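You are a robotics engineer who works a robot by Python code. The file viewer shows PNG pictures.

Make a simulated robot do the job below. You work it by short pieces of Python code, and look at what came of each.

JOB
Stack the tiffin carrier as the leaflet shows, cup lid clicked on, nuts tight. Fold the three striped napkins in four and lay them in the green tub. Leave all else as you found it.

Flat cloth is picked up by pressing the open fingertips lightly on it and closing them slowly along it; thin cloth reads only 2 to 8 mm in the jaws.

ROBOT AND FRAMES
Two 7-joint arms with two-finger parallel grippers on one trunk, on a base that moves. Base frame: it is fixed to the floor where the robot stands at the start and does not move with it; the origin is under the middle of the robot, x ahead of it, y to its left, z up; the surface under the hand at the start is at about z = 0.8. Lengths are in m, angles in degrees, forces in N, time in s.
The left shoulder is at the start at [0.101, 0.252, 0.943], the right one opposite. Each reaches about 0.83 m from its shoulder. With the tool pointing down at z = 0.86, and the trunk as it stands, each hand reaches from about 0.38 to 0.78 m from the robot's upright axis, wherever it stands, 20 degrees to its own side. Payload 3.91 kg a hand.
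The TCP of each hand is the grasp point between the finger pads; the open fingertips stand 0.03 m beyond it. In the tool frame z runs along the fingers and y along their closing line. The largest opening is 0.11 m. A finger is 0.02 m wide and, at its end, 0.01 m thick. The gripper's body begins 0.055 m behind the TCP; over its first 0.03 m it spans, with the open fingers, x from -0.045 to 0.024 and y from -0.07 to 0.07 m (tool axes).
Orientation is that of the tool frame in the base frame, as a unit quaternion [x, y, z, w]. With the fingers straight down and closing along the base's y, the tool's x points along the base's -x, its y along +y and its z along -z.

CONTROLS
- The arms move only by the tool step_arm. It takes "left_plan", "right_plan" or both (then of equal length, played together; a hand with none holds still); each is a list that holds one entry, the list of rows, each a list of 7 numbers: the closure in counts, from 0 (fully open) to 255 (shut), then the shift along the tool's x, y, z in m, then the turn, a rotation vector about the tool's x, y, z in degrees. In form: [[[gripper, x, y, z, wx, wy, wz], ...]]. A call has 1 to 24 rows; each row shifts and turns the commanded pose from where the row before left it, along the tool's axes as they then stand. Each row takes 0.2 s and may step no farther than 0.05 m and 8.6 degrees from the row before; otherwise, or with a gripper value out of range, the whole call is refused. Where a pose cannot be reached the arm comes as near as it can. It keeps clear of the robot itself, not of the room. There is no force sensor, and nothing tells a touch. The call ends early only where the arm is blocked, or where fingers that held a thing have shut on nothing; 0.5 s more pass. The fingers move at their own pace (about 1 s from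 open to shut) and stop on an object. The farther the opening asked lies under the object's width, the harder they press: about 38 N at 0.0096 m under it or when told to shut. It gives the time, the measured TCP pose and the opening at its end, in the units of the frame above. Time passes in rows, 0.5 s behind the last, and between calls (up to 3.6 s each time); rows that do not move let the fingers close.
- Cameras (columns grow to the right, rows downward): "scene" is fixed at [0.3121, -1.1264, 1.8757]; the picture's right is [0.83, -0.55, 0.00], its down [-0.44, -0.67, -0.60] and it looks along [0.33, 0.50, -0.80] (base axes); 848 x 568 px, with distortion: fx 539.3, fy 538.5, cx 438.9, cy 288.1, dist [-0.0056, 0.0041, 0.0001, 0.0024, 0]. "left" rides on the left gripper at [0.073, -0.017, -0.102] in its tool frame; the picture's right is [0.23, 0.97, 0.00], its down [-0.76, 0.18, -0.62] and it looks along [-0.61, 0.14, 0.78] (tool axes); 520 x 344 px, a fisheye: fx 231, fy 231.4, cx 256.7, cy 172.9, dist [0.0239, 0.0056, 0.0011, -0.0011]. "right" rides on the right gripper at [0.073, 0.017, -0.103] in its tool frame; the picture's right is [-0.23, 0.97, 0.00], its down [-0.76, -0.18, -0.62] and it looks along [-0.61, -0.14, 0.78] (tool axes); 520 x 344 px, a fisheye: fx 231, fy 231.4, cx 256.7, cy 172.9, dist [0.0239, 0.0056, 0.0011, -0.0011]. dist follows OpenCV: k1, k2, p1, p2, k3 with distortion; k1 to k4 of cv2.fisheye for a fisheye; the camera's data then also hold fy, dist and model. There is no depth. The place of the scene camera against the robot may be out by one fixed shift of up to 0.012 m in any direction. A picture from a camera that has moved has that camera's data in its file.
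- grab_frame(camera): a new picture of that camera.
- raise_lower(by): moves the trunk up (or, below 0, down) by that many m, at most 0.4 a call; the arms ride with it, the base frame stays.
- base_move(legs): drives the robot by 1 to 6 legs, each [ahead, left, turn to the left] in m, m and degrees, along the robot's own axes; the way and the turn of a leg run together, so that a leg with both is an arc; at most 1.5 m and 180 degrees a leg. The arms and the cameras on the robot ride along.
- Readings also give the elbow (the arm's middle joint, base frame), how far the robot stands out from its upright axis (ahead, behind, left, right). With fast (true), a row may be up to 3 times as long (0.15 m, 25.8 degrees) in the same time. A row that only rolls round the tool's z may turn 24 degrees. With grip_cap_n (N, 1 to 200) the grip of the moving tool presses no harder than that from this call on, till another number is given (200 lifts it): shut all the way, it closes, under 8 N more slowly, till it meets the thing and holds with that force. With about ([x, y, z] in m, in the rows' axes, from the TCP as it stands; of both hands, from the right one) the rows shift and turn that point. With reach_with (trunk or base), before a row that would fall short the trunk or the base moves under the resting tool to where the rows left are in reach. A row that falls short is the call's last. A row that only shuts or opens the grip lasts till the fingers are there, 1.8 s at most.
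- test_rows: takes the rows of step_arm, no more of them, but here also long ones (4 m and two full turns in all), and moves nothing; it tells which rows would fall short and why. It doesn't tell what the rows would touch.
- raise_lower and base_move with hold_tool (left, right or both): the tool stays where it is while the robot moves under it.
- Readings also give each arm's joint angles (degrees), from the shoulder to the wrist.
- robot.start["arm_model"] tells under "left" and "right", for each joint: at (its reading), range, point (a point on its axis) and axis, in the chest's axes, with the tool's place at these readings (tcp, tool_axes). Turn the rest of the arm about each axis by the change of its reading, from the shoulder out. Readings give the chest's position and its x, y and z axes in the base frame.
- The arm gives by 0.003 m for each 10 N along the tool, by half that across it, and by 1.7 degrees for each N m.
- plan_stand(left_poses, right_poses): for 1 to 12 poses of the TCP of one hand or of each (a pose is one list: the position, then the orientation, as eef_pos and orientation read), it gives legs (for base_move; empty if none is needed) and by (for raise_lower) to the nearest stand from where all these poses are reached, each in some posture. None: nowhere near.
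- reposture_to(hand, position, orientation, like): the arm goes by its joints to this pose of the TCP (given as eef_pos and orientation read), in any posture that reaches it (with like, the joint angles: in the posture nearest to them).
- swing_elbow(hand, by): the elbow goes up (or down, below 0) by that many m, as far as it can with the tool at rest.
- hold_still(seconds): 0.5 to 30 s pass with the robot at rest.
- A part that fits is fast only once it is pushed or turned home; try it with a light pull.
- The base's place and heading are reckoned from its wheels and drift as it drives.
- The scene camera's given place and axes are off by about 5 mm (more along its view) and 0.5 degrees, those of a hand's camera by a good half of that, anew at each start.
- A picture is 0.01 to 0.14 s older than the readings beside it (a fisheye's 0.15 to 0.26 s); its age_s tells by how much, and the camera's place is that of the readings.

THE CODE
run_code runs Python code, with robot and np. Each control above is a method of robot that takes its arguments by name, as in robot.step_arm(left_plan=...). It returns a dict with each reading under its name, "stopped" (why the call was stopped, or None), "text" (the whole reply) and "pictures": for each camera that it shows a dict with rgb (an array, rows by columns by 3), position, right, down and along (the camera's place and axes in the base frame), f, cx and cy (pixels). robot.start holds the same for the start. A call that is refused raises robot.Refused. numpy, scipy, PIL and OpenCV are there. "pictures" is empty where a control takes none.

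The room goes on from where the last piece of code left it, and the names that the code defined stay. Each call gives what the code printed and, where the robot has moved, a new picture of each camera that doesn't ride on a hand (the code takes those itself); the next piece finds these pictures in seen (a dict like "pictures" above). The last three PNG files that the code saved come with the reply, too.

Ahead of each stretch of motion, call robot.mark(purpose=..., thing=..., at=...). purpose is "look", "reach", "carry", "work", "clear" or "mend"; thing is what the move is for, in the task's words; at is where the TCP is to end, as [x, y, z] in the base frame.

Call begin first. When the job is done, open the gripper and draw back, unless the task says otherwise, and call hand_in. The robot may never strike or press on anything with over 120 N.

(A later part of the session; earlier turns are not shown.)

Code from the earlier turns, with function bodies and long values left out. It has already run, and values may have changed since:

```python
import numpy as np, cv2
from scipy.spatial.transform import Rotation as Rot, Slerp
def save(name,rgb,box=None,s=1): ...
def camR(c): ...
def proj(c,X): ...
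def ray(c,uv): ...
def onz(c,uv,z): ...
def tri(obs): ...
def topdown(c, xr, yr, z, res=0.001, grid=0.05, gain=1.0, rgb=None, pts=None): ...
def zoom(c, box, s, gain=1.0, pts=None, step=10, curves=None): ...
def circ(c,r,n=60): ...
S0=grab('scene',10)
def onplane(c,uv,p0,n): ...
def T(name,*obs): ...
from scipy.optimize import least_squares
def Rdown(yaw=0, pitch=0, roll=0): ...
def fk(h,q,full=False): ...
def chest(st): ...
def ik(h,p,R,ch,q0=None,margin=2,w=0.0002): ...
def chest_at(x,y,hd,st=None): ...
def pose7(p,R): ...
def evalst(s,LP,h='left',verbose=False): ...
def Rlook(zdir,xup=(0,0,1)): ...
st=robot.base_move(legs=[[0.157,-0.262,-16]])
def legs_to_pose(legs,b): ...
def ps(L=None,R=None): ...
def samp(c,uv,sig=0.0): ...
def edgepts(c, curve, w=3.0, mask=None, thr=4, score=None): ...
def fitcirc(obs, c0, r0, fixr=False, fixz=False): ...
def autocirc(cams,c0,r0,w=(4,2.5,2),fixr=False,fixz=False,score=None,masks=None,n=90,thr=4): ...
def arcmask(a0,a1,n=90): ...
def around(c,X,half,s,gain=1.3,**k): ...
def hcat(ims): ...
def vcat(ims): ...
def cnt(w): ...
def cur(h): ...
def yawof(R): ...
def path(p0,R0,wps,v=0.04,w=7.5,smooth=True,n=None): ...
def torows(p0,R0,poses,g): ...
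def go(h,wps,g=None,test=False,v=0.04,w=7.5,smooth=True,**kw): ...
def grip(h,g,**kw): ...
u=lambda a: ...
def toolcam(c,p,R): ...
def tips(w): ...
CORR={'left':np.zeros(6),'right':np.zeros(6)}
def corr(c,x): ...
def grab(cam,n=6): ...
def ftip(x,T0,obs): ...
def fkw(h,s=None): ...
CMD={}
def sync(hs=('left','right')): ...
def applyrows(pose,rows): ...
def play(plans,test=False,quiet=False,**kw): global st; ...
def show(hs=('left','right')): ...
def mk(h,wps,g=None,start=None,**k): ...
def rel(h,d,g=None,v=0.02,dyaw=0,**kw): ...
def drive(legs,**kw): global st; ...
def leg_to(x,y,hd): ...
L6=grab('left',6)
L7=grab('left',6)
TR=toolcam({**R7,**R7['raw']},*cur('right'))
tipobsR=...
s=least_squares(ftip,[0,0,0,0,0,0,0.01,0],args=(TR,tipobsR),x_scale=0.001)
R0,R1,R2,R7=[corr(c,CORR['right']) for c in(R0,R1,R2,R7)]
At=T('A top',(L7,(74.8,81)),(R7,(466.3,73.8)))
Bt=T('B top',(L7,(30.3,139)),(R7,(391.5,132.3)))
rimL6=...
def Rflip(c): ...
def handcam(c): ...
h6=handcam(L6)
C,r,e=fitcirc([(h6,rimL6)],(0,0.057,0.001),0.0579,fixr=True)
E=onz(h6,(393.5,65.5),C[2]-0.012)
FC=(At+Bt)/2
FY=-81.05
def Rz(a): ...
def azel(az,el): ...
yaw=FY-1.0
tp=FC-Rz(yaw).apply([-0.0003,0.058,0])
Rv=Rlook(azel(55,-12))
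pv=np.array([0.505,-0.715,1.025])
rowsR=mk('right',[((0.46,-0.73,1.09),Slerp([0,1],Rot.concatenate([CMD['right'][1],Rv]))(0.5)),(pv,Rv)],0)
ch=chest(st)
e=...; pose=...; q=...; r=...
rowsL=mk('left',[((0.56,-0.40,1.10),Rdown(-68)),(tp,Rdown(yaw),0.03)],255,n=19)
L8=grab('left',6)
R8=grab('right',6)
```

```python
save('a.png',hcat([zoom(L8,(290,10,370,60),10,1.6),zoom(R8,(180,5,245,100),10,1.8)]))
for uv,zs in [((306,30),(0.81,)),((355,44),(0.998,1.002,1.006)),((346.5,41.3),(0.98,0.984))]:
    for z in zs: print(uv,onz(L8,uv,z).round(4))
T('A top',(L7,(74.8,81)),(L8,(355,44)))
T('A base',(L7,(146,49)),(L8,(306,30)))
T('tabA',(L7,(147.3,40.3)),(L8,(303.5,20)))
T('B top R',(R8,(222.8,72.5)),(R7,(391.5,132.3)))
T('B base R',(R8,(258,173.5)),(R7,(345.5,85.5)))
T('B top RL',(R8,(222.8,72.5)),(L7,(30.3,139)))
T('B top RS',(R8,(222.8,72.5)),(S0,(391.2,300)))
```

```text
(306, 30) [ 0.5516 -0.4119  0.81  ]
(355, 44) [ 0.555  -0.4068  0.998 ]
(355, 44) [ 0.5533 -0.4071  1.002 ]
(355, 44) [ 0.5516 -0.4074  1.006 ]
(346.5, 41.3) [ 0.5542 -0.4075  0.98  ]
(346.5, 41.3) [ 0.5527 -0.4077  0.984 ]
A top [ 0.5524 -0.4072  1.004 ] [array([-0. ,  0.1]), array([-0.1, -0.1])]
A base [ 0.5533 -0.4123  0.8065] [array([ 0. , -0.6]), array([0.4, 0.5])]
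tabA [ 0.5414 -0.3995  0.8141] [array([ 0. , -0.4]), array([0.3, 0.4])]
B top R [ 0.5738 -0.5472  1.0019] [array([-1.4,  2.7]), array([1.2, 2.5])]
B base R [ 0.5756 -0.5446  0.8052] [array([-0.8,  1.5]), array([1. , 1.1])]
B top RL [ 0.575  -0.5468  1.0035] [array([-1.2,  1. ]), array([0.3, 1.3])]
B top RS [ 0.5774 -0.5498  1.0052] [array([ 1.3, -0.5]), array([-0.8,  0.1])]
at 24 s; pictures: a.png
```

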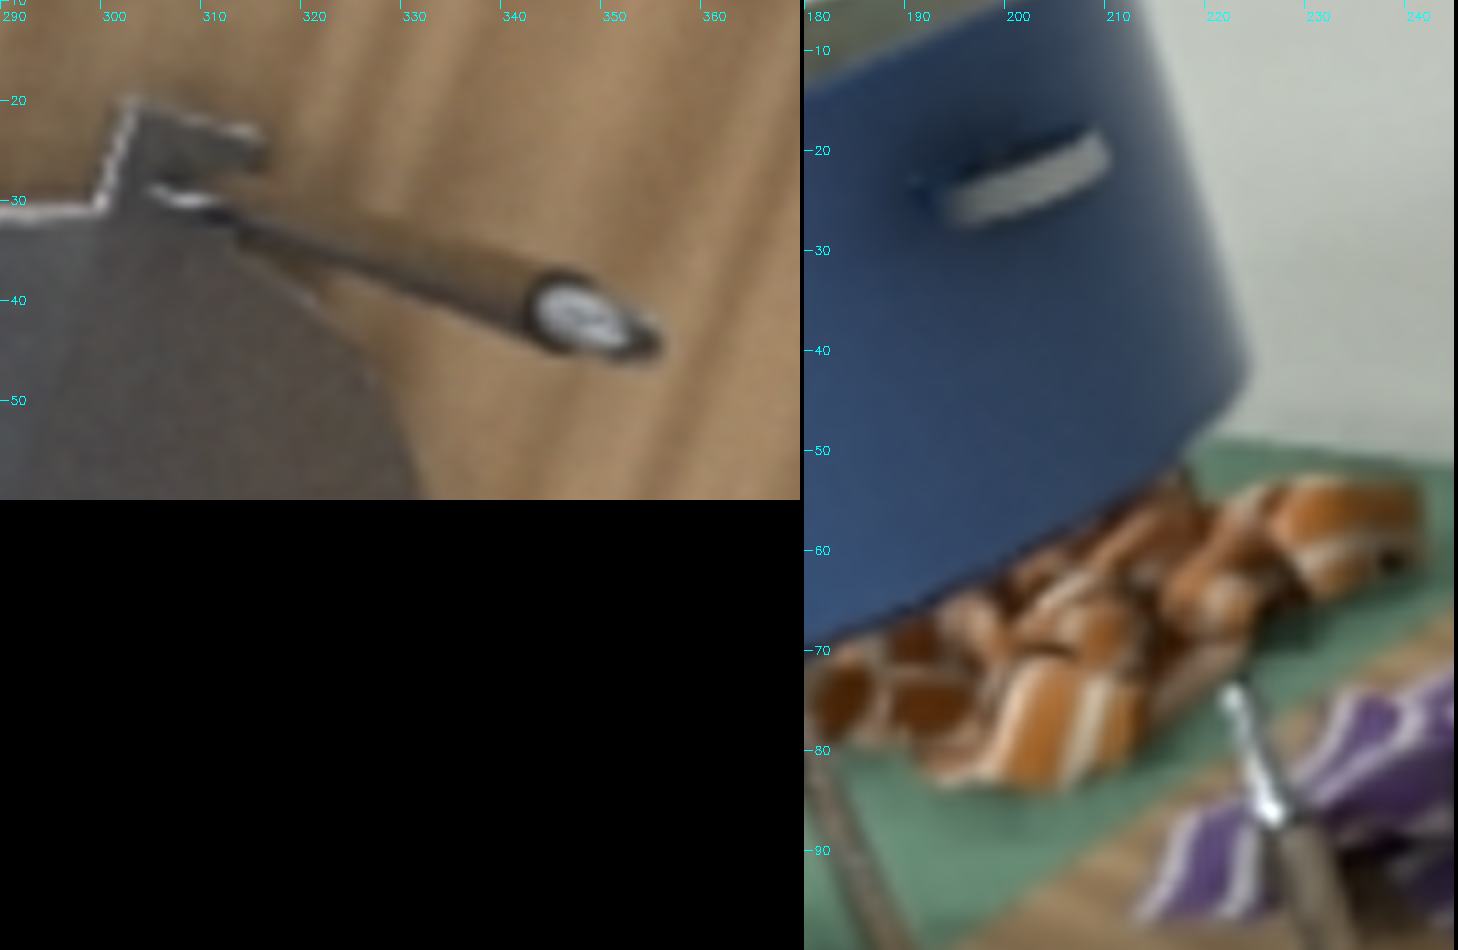

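```python
def side(c,uv,X):
    # sideways (to the picture's right) offset and height of a pixel at the range of X
    v=ray(c,uv); d=(np.array(X)-c['position']); D=np.linalg.norm(d[:2]); P=c['position']+v*D/np.linalg.norm(v[:2]); n=np.array([d[1],-d[0],0])/D
    return round(float((P-X)@n*1000),1),round(float(P[2]),4)
for nm,uv in [('base',(258,173.5)),('sh',(227.3,87)),('tip',(222.8,72.5)),('earB',(202,21.5))]: print(nm,side(R8,uv,Bt))
print(R8['position'])
tp=CMD['left'][0]+[0.0025,0.0028,0]; tp[2]=1.03
robot.mark(purpose='carry',thing='blue tin',at=tp.tolist())
go('left',[(tp*[1,1,0]+[0,0,1.07],None),(tp,None)],v=0.02)
L9=grab('left',6); R9=grab('right',6)
save('a.png',hcat([zoom(L9,(350,30,420,100),10,1.6),zoom(R9,(190,35,250,105),10,1.8)]))
```

```text
base (4.2, 0.8132)
sh (3.4, 0.9848)
tip (4.1, 1.0051)
earB (1.1, 1.0707)
[ 0.4742311  -0.78783121  1.11518074]
left [ 0.5063 -0.4844  1.0298] yaw -81.9 z [-0.001 -0.002 -1.   ] w 0.0034 | lag mm [-0.1  0.4 -0.2] deg [-0.1  0.1  0.2] | q [132.7, 12.8, -91.1, 83.5, 103.5, -93.4, 11.7] elb [0.4961, -0.177, 1.194]
at 25 s; pictures: scene, a.png
```

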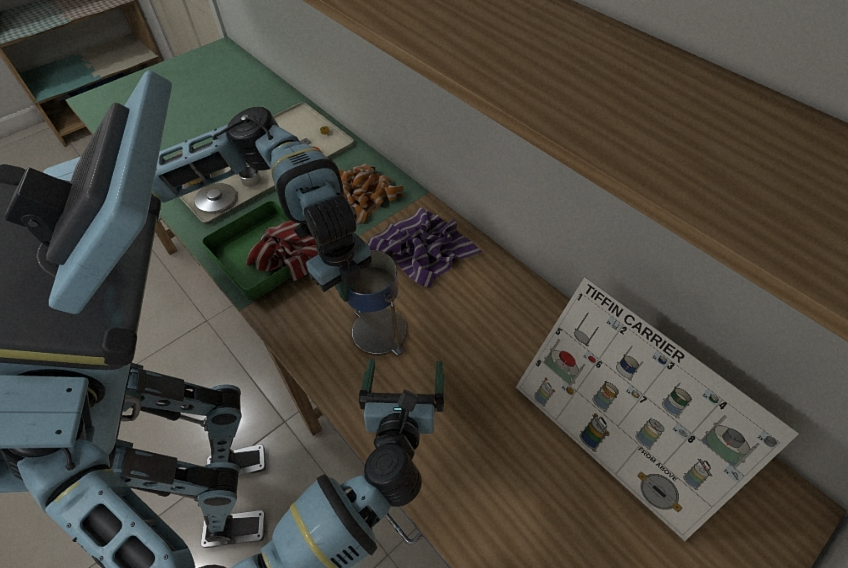

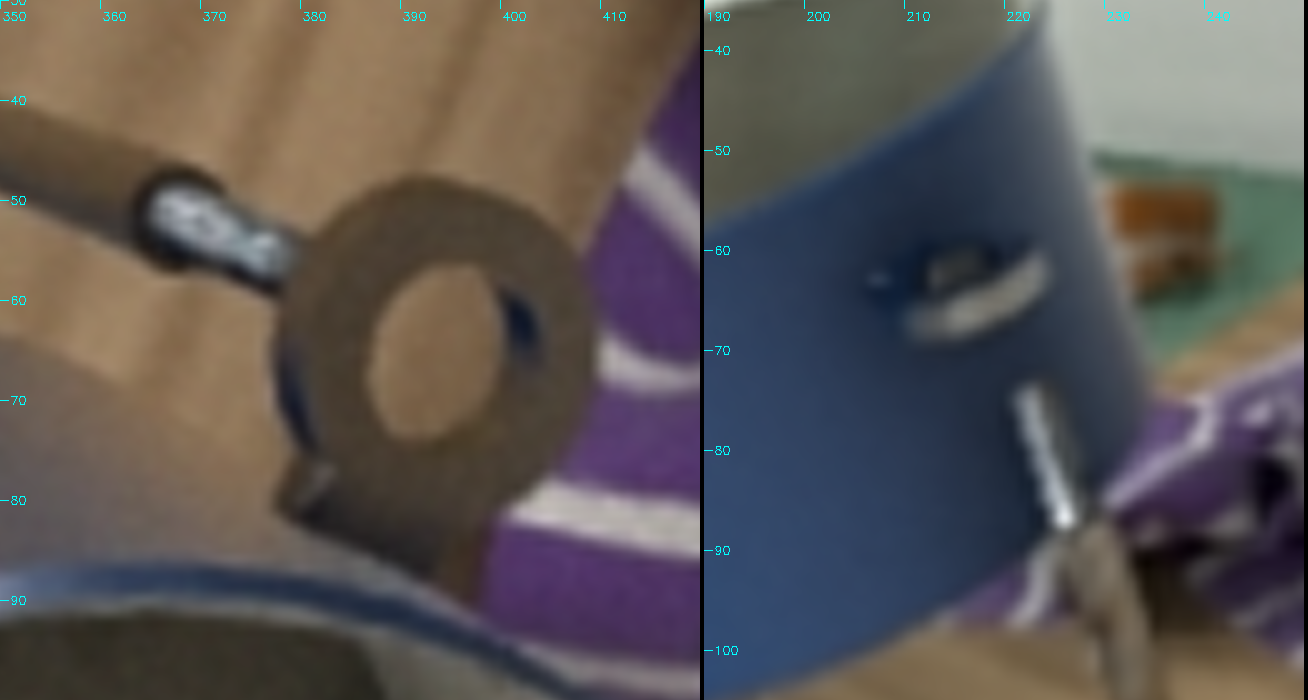

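```python
for nm,uv in [('sh',(228,87.5)),('tip',(223.2,73.3)),('earB hole',(215.8,62.0)),('earB outer',(216.4,62.5))]: print(nm,side(R9,uv,Bt))
Ash=T('A sh',(L7,(85,76)),(L8,(346.7,41.3)),(L9,(368,51.7)))
T('A sh89',(L8,(346.7,41.3)),(L9,(368,51.7)))
for z in (0.982,0.985,0.988): print(onz(L9,(368,51.7),z).round(4), onz(L9,(394.2,65.3),z+0.0315).round(4))
```

```text
sh (3.8, 0.9841)
tip (3.9, 1.0043)
earB hole (0.2, 1.0209)
earB outer (0.6, 1.0201)
A sh [ 0.5521 -0.4076  0.9843] [array([ 0.2, -0.8]), array([-0.6, -0.3]), array([1.4, 1.7])]
A sh89 [ 0.56   -0.4062  0.9654] [array([ 0.1, -0.3]), array([-0.2,  0.4])]
[ 0.5517 -0.407   0.982 ] [ 0.5546 -0.4073  1.0135]
[ 0.5502 -0.4072  0.985 ] [ 0.5527 -0.4075  1.0165]
[ 0.5488 -0.4074  0.988 ] [ 0.5507 -0.4077  1.0195]
at 25 s; pictures: none, as the robot has not moved
```

```python
def turn_about(pose,pt,dyaw,d=(0,0,0)):
    p,R=pose; pt=np.array(pt,float); return (pt+Rz(dyaw).apply(p-pt)+np.array(d),Rz(dyaw)*R)
tg=turn_about(CMD['left'],(0.551,-0.4075,1.0),1.55,(0.0004,0.0004,-0.009))
robot.mark(purpose='carry',thing='blue tin',at=tg[0].tolist())
go('left',[tg],v=0.006)
L10=grab('left',6); R10=grab('right',6)
save('a.png',hcat([zoom(L10,(350,30,420,100),10,1.6),zoom(R10,(190,35,250,105),10,1.8)]))
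```

```text
left [ 0.5088 -0.4853  1.0212] yaw -80.9 z [-0.004 -0.002 -1.   ] w 0.0034 | lag mm [-0.1  0.2  0.2] deg [-0.1  0.2 -0.4] | q [131.9, 12.8, -91.4, 83.3, 102.8, -92.7, 12.3] elb [0.4971, -0.177, 1.1889]
at 26 s; pictures: scene, a.png
```

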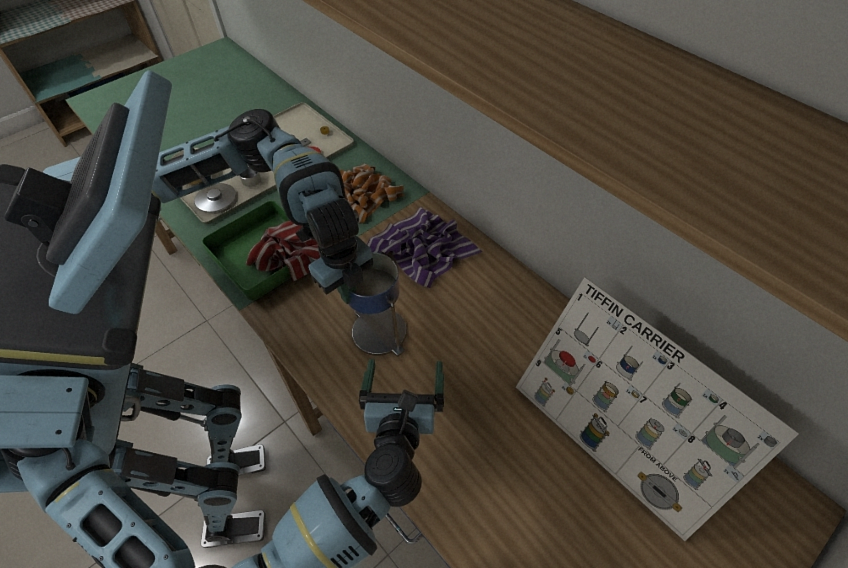

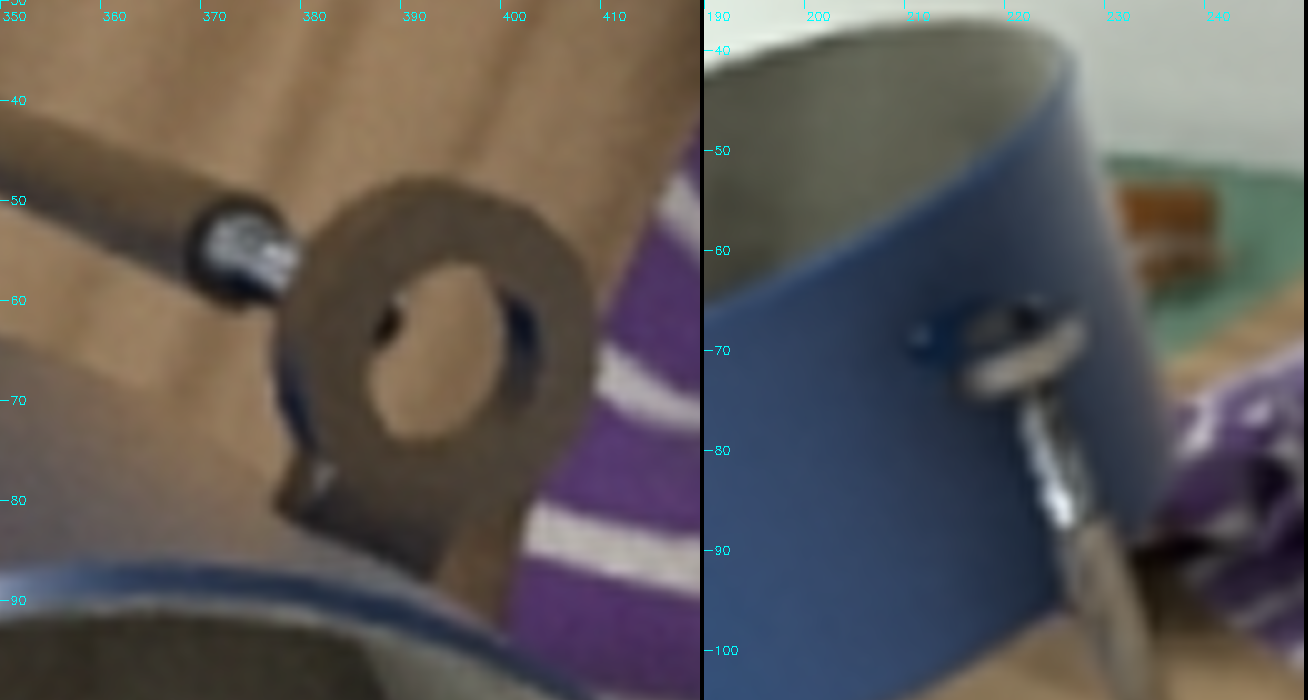

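```python
tg=turn_about(CMD['left'],(0.551,-0.4075,1.0),0.5,(0.0,0.0003,-0.017))
go('left',[tg],v=0.006)
L11=grab('left',6); R11=grab('right',6)
save('a.png',hcat([zoom(L11,(350,30,420,100),10,1.6),zoom(R11,(195,50,255,120),10,1.8)]))
```

```text
left [ 0.5091 -0.4848  1.0043] yaw -80.3 z [ 0.004 -0.001 -1.   ] w 0.0034 | lag mm [-0.5  0.8  0.3] deg [-0.1 -0.2 -0.3] | q [130.4, 13.1, -92.3, 84.5, 101.1, -91.4, 13.4] elb [0.499, -0.1761, 1.1799]
at 27 s; pictures: scene, a.png
```

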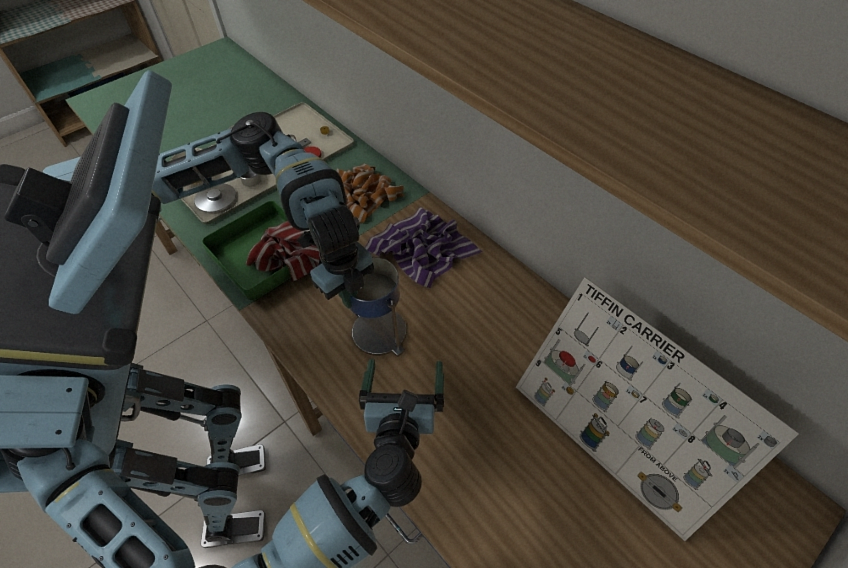

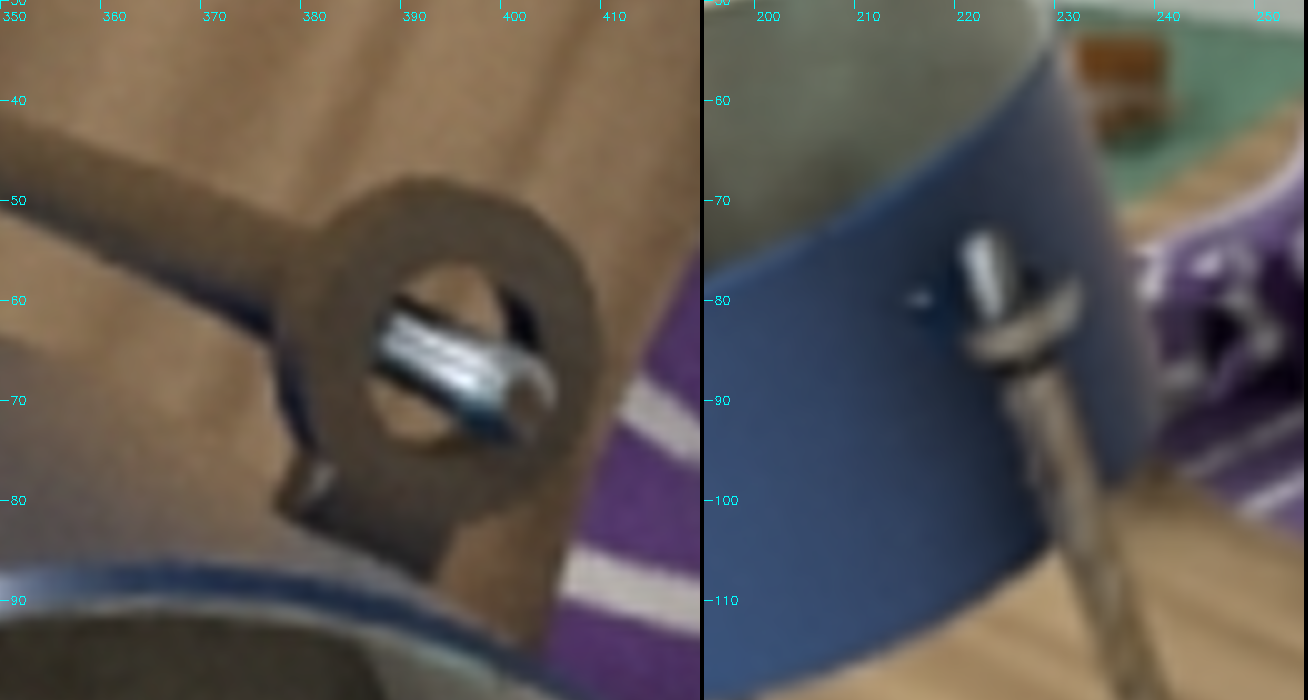

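```python
rel('left',(0,0,-0.02),v=0.008)
if abs(cur('left')[0][2]-CMD['left'][0][2])<0.0012:
    rel('left',(0,-0.0006,-0.075),v=0.02)
L12=grab('left',6); R12=grab('right',6)
save('a.png',hcat([zoom(L12,(300,10,520,160),4,1.6,step=20),zoom(R12,(140,20,320,200),4,1.8,step=20)]))
```

```text
left [ 0.5089 -0.4848  0.9843] yaw -80.3 z [ 0.002 -0.001 -1.   ] w 0.0034 | lag mm [-0.7  0.8  0.3] deg [-0.1 -0.1 -0.3] | q [128.5, 13.2, -93.1, 85.3, 99.4, -89.9, 13.9] elb [0.5019, -0.1761, 1.1692]
left [ 0.5095 -0.4855  0.9089] yaw -80.3 z [ 0.002 -0.001 -1.   ] w 0.0034 | lag mm [-0.1  0.7 -0.1] deg [-0.1 -0.1 -0.3] | q [122.0, 13.1, -97.6, 85.9, 93.8, -83.3, 14.5] elb [0.505, -0.1781, 1.1319]
at 30 s; pictures: scene, a.png
```

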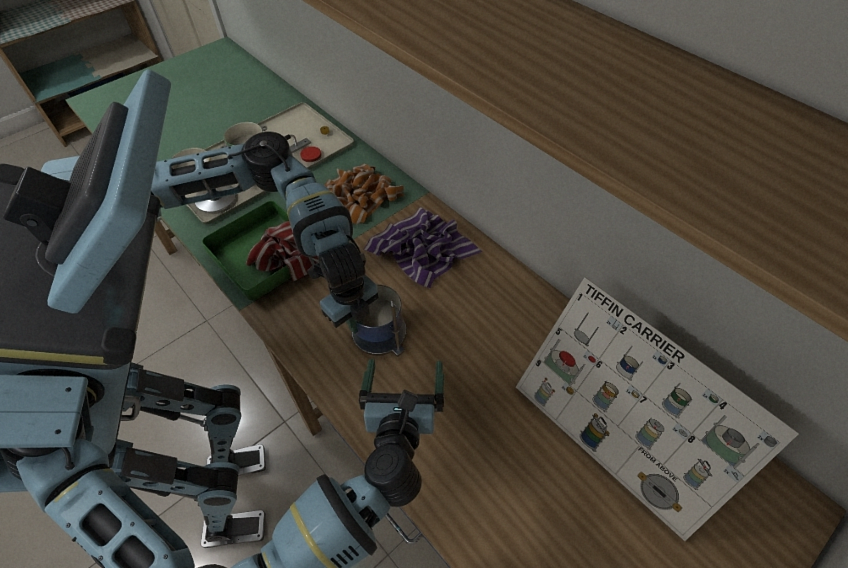

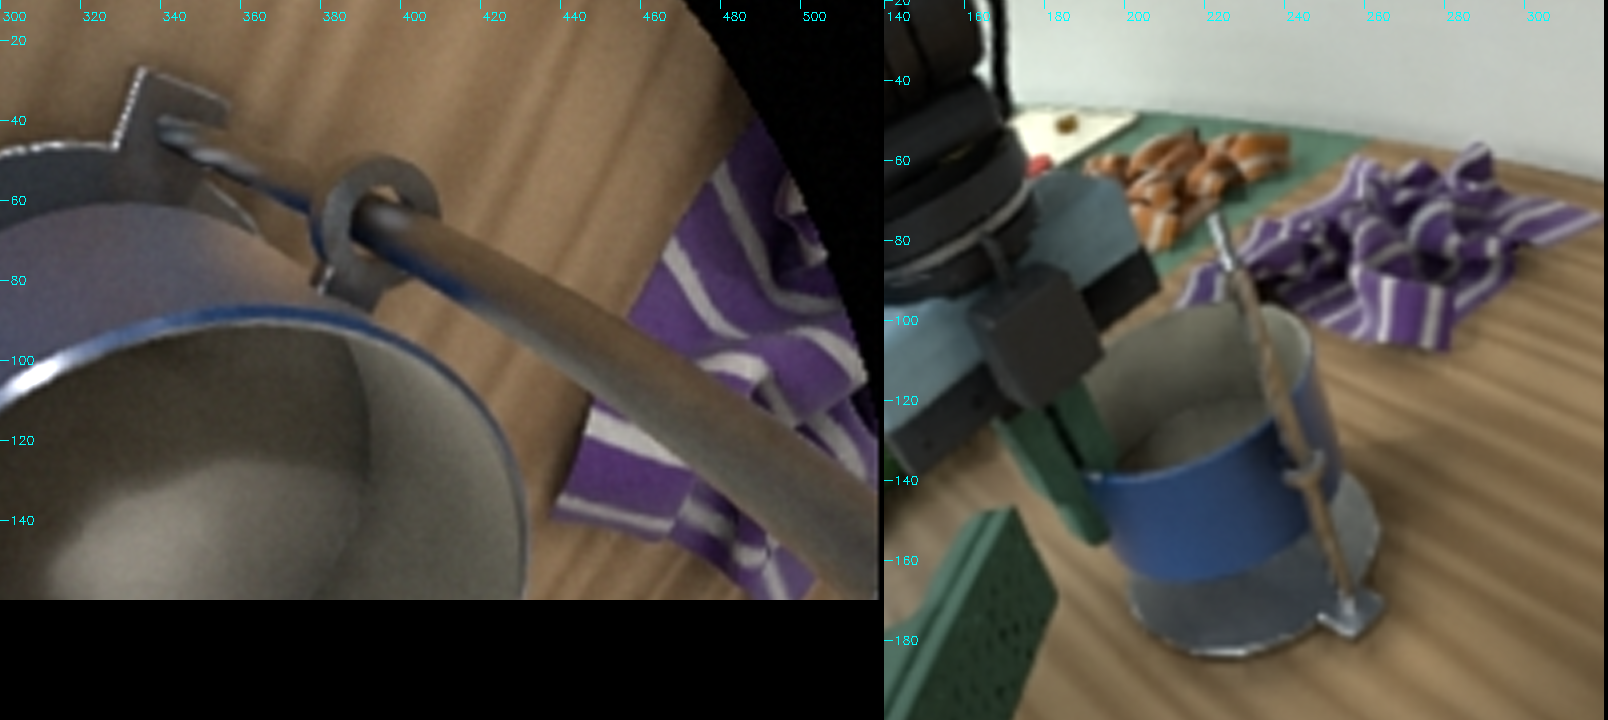

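```python
Cf=np.array([0.5655,-0.478,0])
def zfront(c,uv,C,r):
    # height at which the ray meets the near side of an upright cylinder
    v=ray(c,uv); o=(c['position']-C)[:2]; a=v[:2]@v[:2]; b=2*o@v[:2]; k=o@o-r*r; t=(-b-np.sqrt(b*b-4*a*k))/(2*a); return (c['position']+v*t).round(4)
print(zfront(R12,(222,165),Cf,0.058),zfront(R12,(228,183),Cf,0.063),zfront(R12,(212,138.5),Cf,0.058))
robot.mark(purpose='carry',thing='blue tin',at=[0.5095,-0.4865,0.868])
p=CMD['left'][0]
go('left',[((p[0],p[1]-0.0002,0.88),None,0.015),((p[0],p[1]-0.0002,0.871),None,0.005)])
R13=grab('right',6)
save('a.png',zoom(R13,(170,110,290,210),8,1.8))
```

```text
[ 0.5317 -0.5251  0.8563] [ 0.5262 -0.5273  0.8145] [ 0.5353 -0.5275  0.9139]
left [ 0.5092 -0.4858  0.8719] yaw -80.3 z [ 0.002 -0.004 -1.   ] w 0.0034 | lag mm [-0.4  0.6  0.9] deg [-0.2 -0.1 -0.3] | q [118.4, 12.7, -99.1, 85.1, 90.6, -80.7, 14.6] elb [0.5049, -0.1801, 1.1101]
at 31 s; pictures: scene, a.png
```

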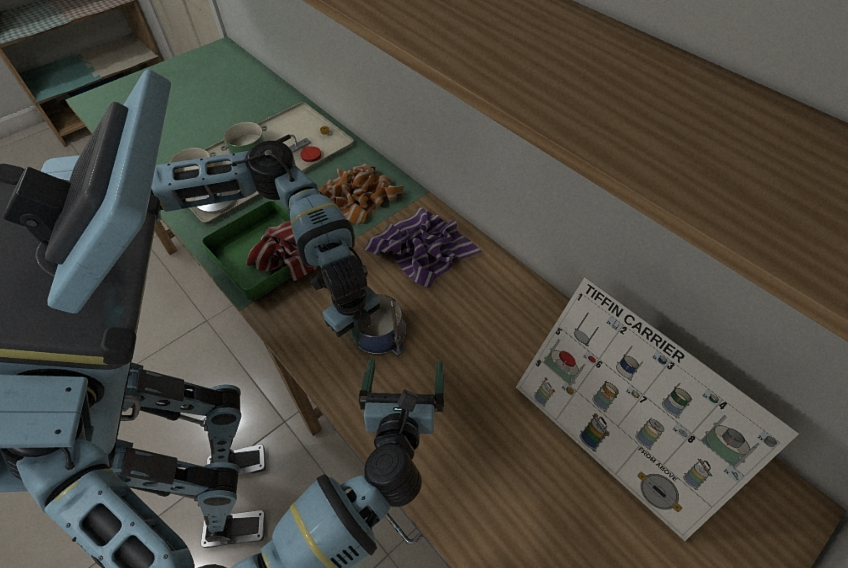

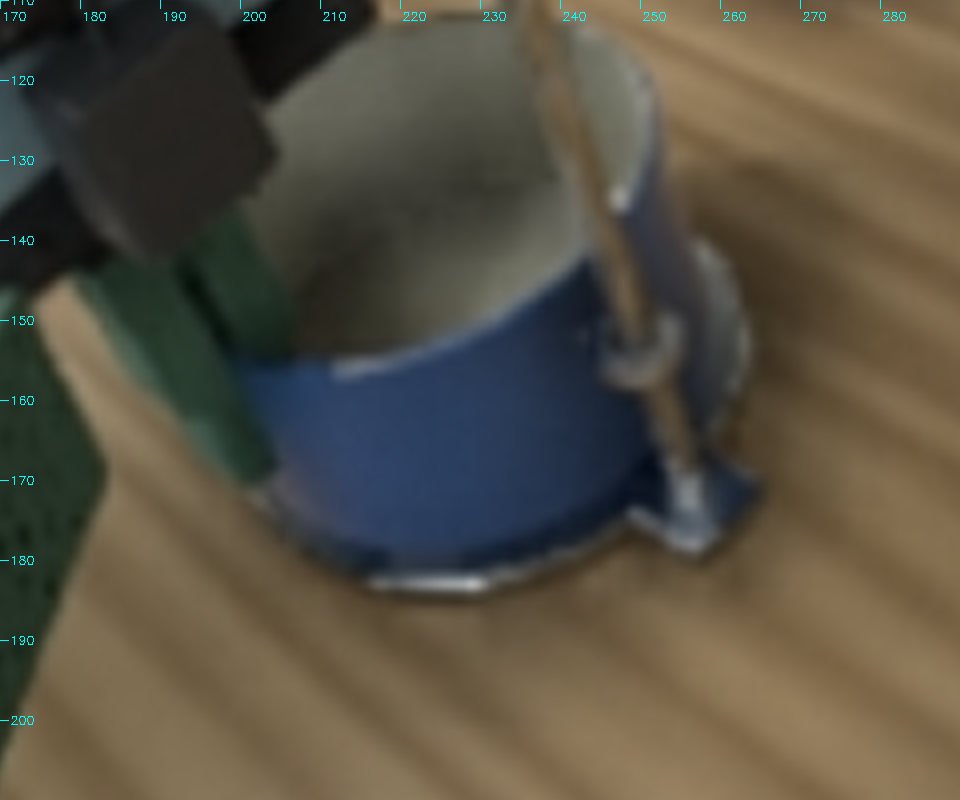

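```python
rel('left',(0,0,-0.005),v=0.004)
L14=grab('left',6); R14=grab('right',6)
save('a.png',hcat([zoom(R14,(170,110,290,210),6,1.8),zoom(L14,(260,10,450,200),3.5,1.8,step=20)]))
```

```text
left [ 0.5089 -0.4857  0.8715] yaw -80.2 z [ 0.005 -0.007 -1.   ] w 0.0034 | lag mm [-0.7  0.7  5.5] deg [-0.4 -0.3 -0.2] | q [119.2, 12.6, -100.2, 85.3, 91.1, -79.7, 14.8] elb [0.5051, -0.181, 1.1141]
at 32 s; pictures: scene, a.png
```

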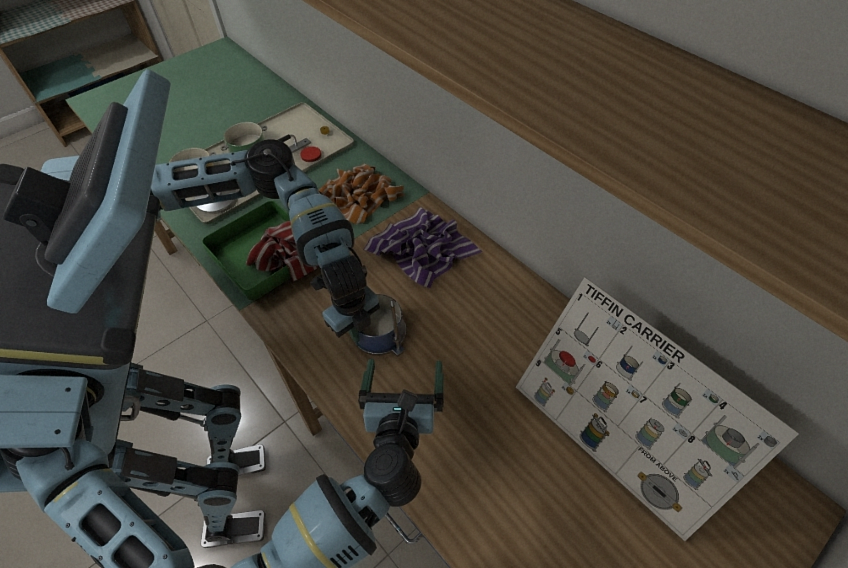

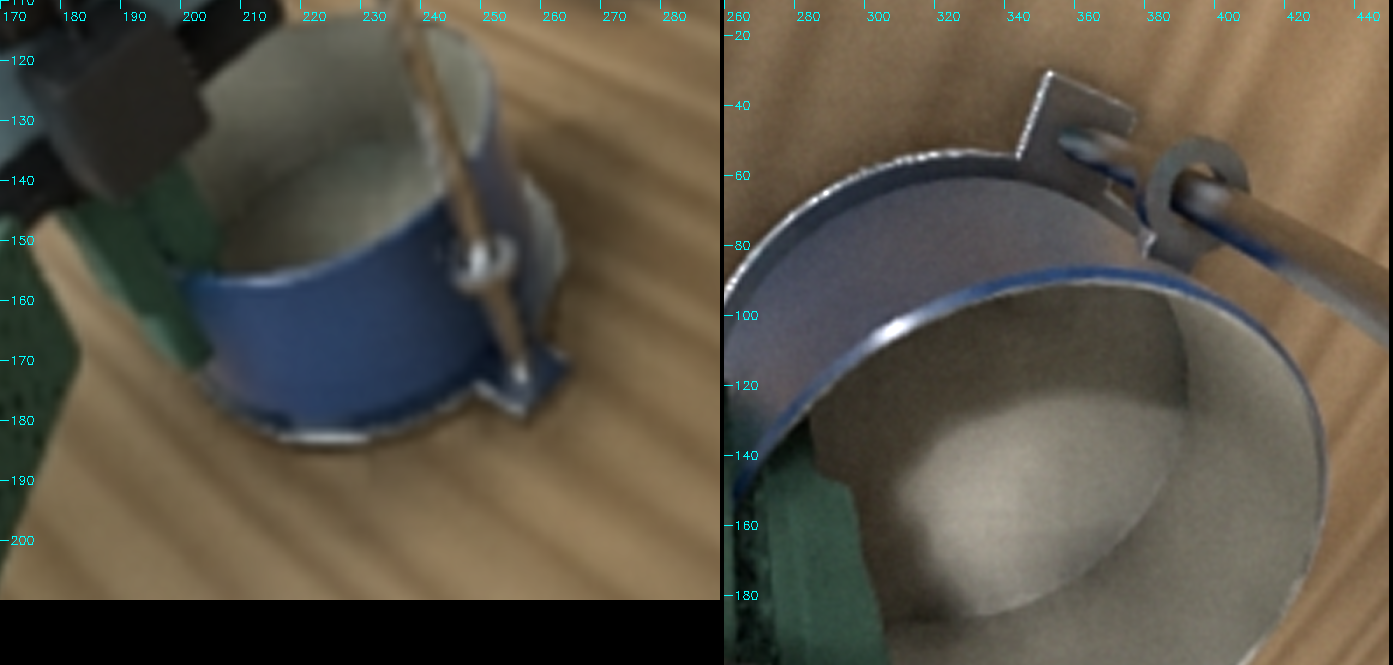

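```python
TINPOSE=(np.array([0.5096,-0.4856,1.0043]),Rdown(-80.2))
p=CMD['left'][0]
robot.mark(purpose='clear',thing='blue tin',at=[p[0],p[1],1.06])
play({'left':[[cnt(0.034),0,0,-0.004,0,0,0],[cnt(0.034),0,0,0,0,0,0]]})
g=np.array([0.561,0.331,0.945])-0.0572*u(98.7)
wps=[((p[0],p[1],1.07),None),((0.53,-0.36,1.09),Rdown(-65)),((0.58,0.05,1.04),Rdown(-15),0.048),(g+[0,-0.02,0.04],Rdown(8.7),0.045),(g,None,0.025)]
go('left',wps,cnt(0.034),test=True)
robot.mark(purpose='reach',thing='green tin',at=g.tolist())
go('left',wps,cnt(0.034))
L15=grab('left',6); R15=grab('right',6)
save('a.png',zoom(L15,(100,0,520,260),3.5,1.3,curves=[circ((0.561,0.331,0.859),0.0579)],step=20))
```

```text
left [ 0.5091 -0.4858  0.8704] yaw -80.3 z [-0.001 -0.002 -1.   ] w 0.0346 | lag mm [-0.5  0.6  0.4] deg [-0.1  0.1 -0.3] | q [119.0, 12.5, -100.1, 84.9, 91.4, -80.0, 14.5] elb [0.505, -0.181, 1.1131]
26 rows: every row is in reach
left [0.571  0.2751 0.9443] yaw 8.5 z [-0.002  0.002 -1.   ] w 0.0346 | lag mm [ 1.3  0.6 -0.7] deg [ 0.1  0.1 -0.2] | q [137.6, 103.2, -99.3, 77.4, 83.7, -98.1, 5.1] elb [0.269, 0.227, 1.0949]
at 39 s; pictures: scene, a.png
```

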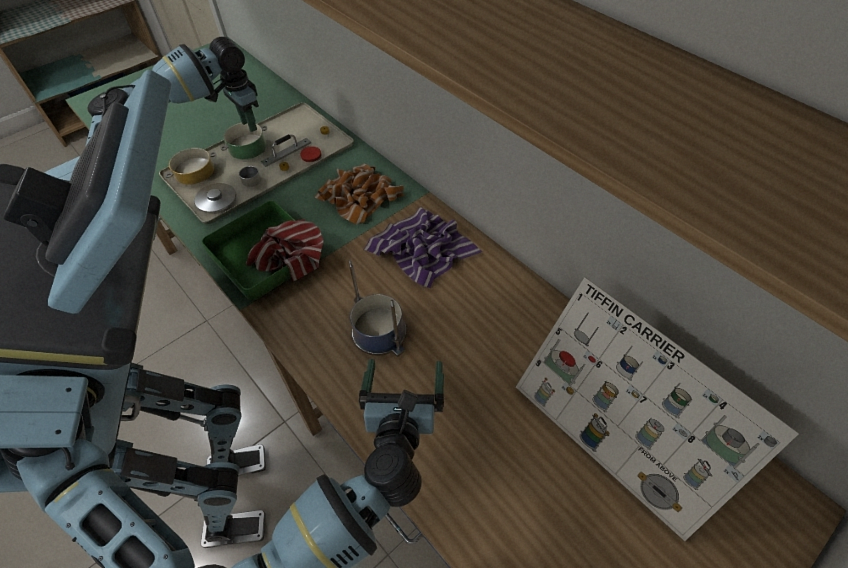

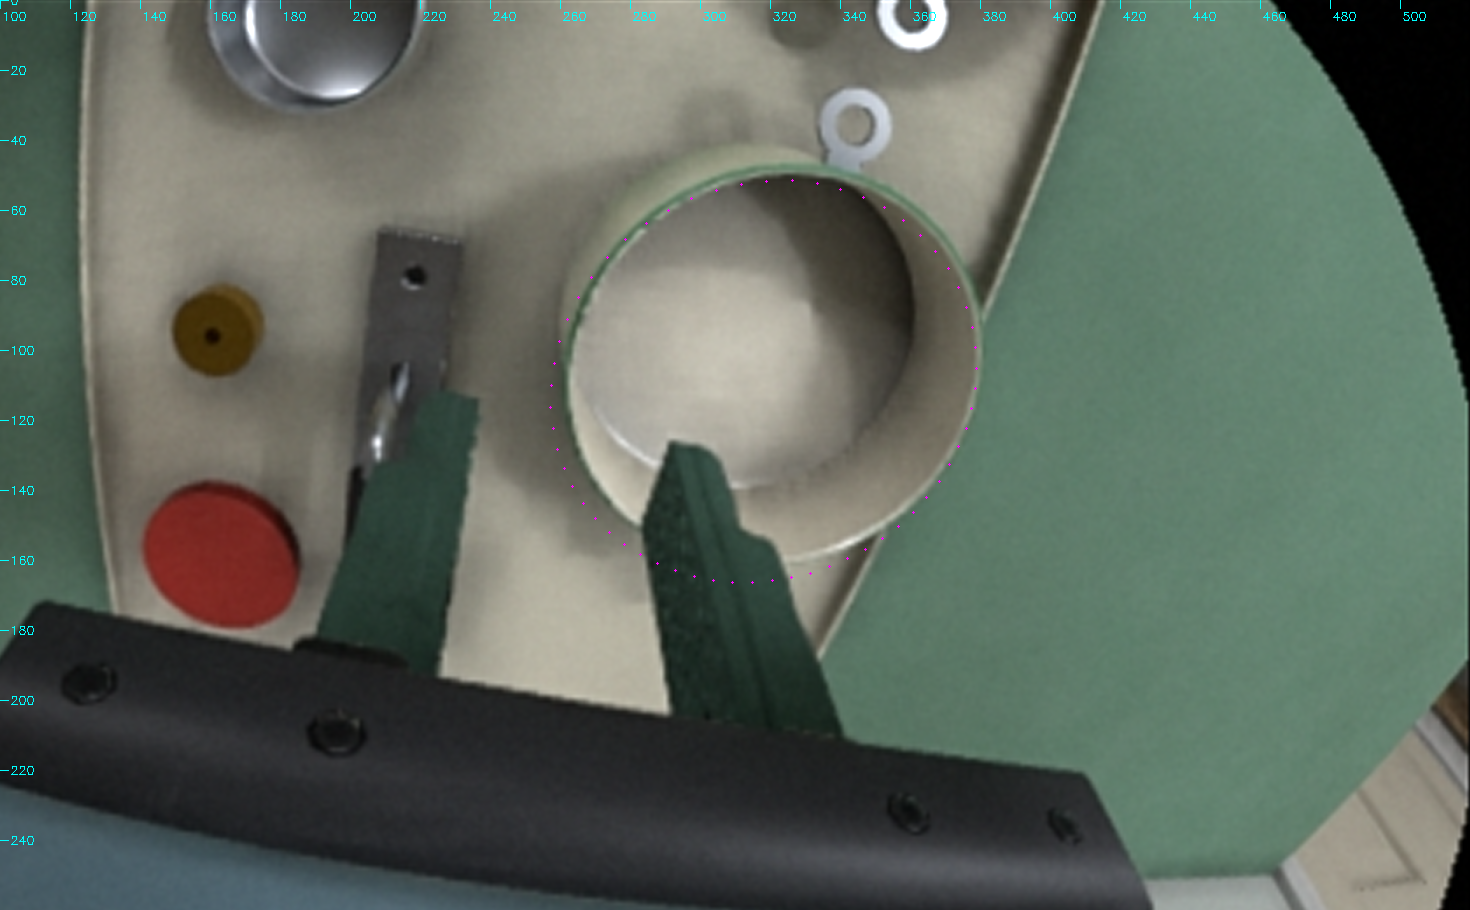

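```python
rim15=np.array([(323,46.3),(300,53),(280,68),(266,88),(261.3,108),(268,133),(280,148),(335,158.8),(355,150.5),(372,131),(380.3,103),(374,76),(357,57)],float)
C,r,e=fitcirc([(L15,rim15)],(0.555,0.333,0.858),0.0579,fixr=True); print(C,r,e)
E=onz(L15,(344.3,35.7),C[2]-0.012); print(E,np.linalg.norm((E-C)[:2]),np.degrees(np.arctan2(*(C-E)[1::-1])))
Cg=C.copy()
g=C-0.058*u(99.2)+[0,0,-0.0005]
robot.mark(purpose='reach',thing='green tin',at=g.tolist())
go('left',[(g+[0,0,0.045],Rdown(9.2)),(g,None,0.02)],cnt(0.034),v=0.03)
L16=grab('left',8)
save('a.png',zoom(L16,(200,0,520,230),4.5,1.5,curves=[circ(C,0.0579)],step=20))
```

```text
[0.55704031 0.33385785 0.8537706 ] 0.0579 0.40836642895080116
[0.48784524 0.32109714 0.8417706 ] 0.07036188068724643 10.448888712376068
left [0.5676 0.2767 0.8528] yaw 9.1 z [-0.004 -0.    -1.   ] w 0.0346 | lag mm [ 1.3  0.1 -0.5] deg [-0.   0.2 -0.1] | q [135.4, 103.4, -114.0, 76.2, 88.1, -81.8, 5.3] elb [0.267, 0.2281, 1.0888]
at 40 s; pictures: scene, a.png
```

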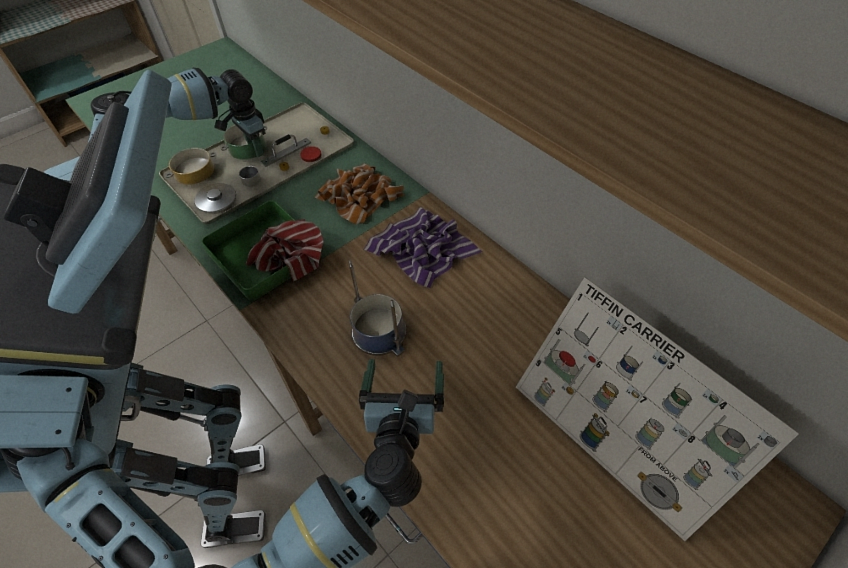

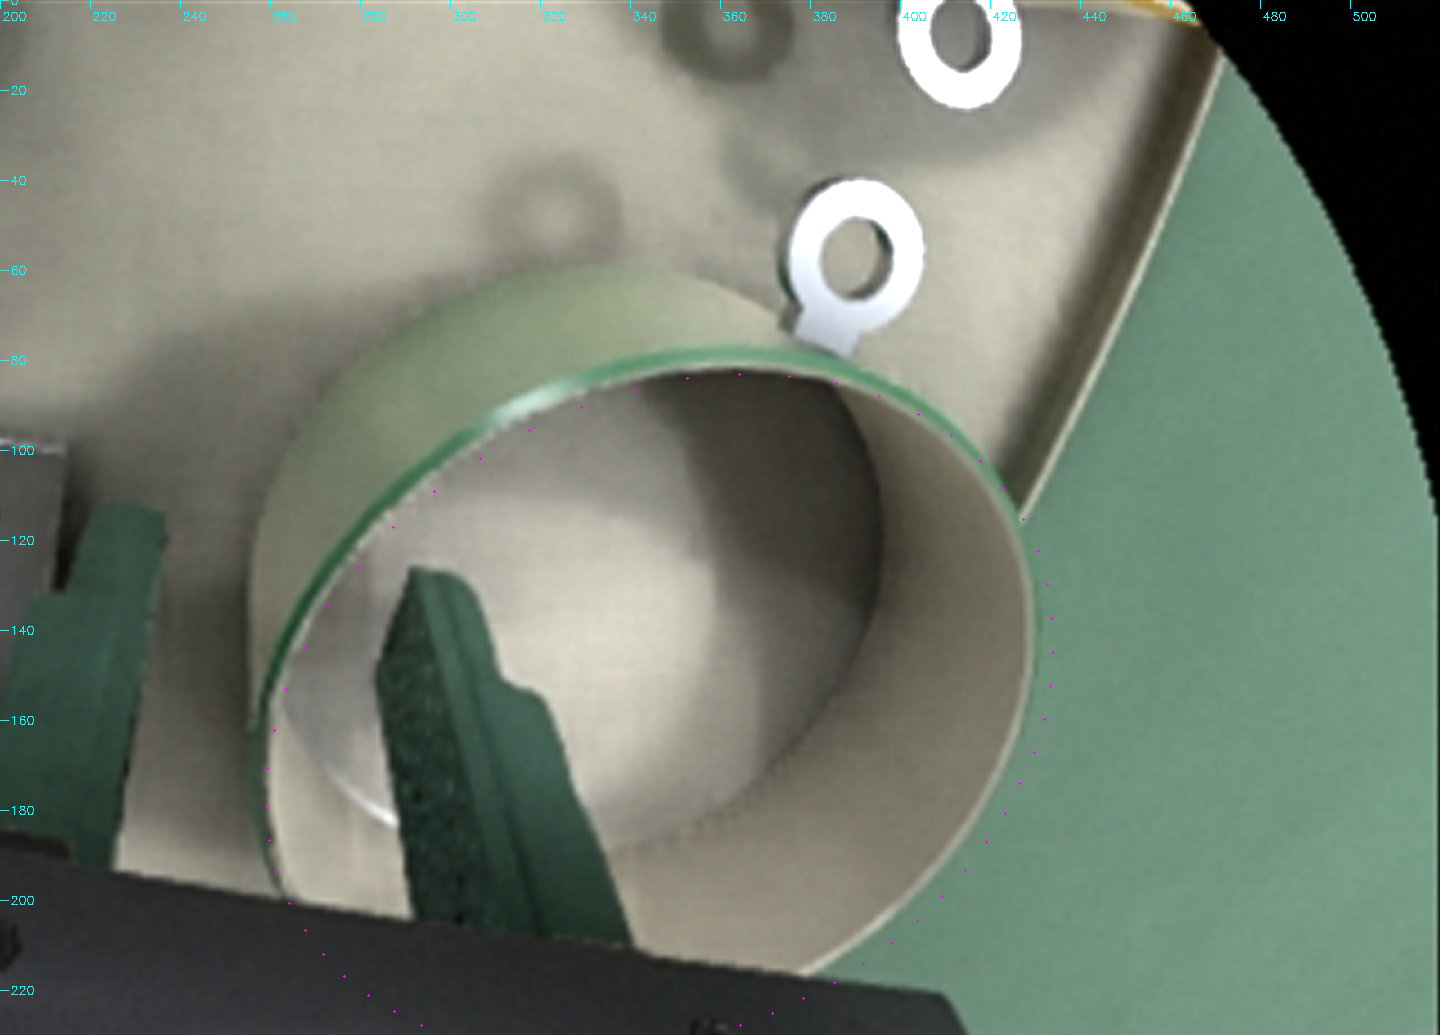

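```python
rim16=np.array([(360,76.7),(330,81.3),(300,97),(275,124),(257,158),(257,185),(390,209),(412,191),(427,165),(431.5,138),(422,104),(400,85)],float)
C,r,e=fitcirc([(L16,rim16)],(0.555,0.333,0.854),0.0579,fixr=True); print(C,r,e)
E=onz(L16,(390.5,57.2),C[2]-0.012); print(E,np.linalg.norm((E-C)[:2]),np.degrees(np.arctan2(*(C-E)[1::-1])))
g=C-0.0578*u(99.0); g[2]=CMD['left'][0][2]; lag=cur('left')[0]-CMD['left'][0]; g[:2]-=lag[:2]*0.7
print(g)
go('left',[(g,None)],cnt(0.02),v=0.004)
grip('left',255)
L17=grab('left',6)
p=CMD['left'][0]
tp=TINPOSE[0]+[0,0,0.075]
wps=[(p+[0,0,0.07],None,0.03),((0.58,0.05,1.06),Rdown(-15),0.045),((0.53,-0.38,1.10),Rdown(-70),0.045),(tp,TINPOSE[1],0.025)]
robot.mark(purpose='carry',thing='green tin',at=tp.tolist())
if st['left_gripper_width']>0.002: go('left',wps,255)
L18=grab('left',6); R18=grab('right',6)
save('a.png',hcat([zoom(L18,(240,10,450,220),4,1.6,step=20),zoom(R18,(170,0,260,105),8,1.8)]))
```

```text
[0.55524075 0.33108448 0.85210476] 0.0579 0.3749519214173204
[0.48743537 0.3183243  0.84010476] 0.06899559490716572 10.657750081336056
[0.56338206 0.27392886 0.8532706 ]
left [0.5647 0.2745 0.8534] yaw 9.1 z [-0.004 -0.    -1.   ] w 0.0205 | lag mm [1.3 0.6 0.1] deg [-0.   0.2 -0.1] | q [135.2, 104.1, -113.6, 77.5, 87.8, -82.0, 6.0] elb [0.2628, 0.228, 1.088]
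left [0.5647 0.2745 0.8533] yaw 9.1 z [-0.004 -0.002 -1.   ] w 0.0034 | lag mm [1.3 0.6 0. ] deg [-0.1  0.2 -0.1] | q [135.2, 104.1, -113.6, 77.5, 87.9, -82.0, 5.9] elb [0.2628, 0.228, 1.088]
left [ 0.51   -0.4851  1.0799] yaw -80.2 z [ 0.    -0.003 -1.   ] w 0.0034 | lag mm [0.4 0.5 0.6] deg [-0.2 -0.   0. ] | q [136.5, 11.4, -88.5, 78.8, 106.3, -98.1, 11.1] elb [0.488, -0.1821, 1.2179]
at 48 s; pictures: scene, a.png
```

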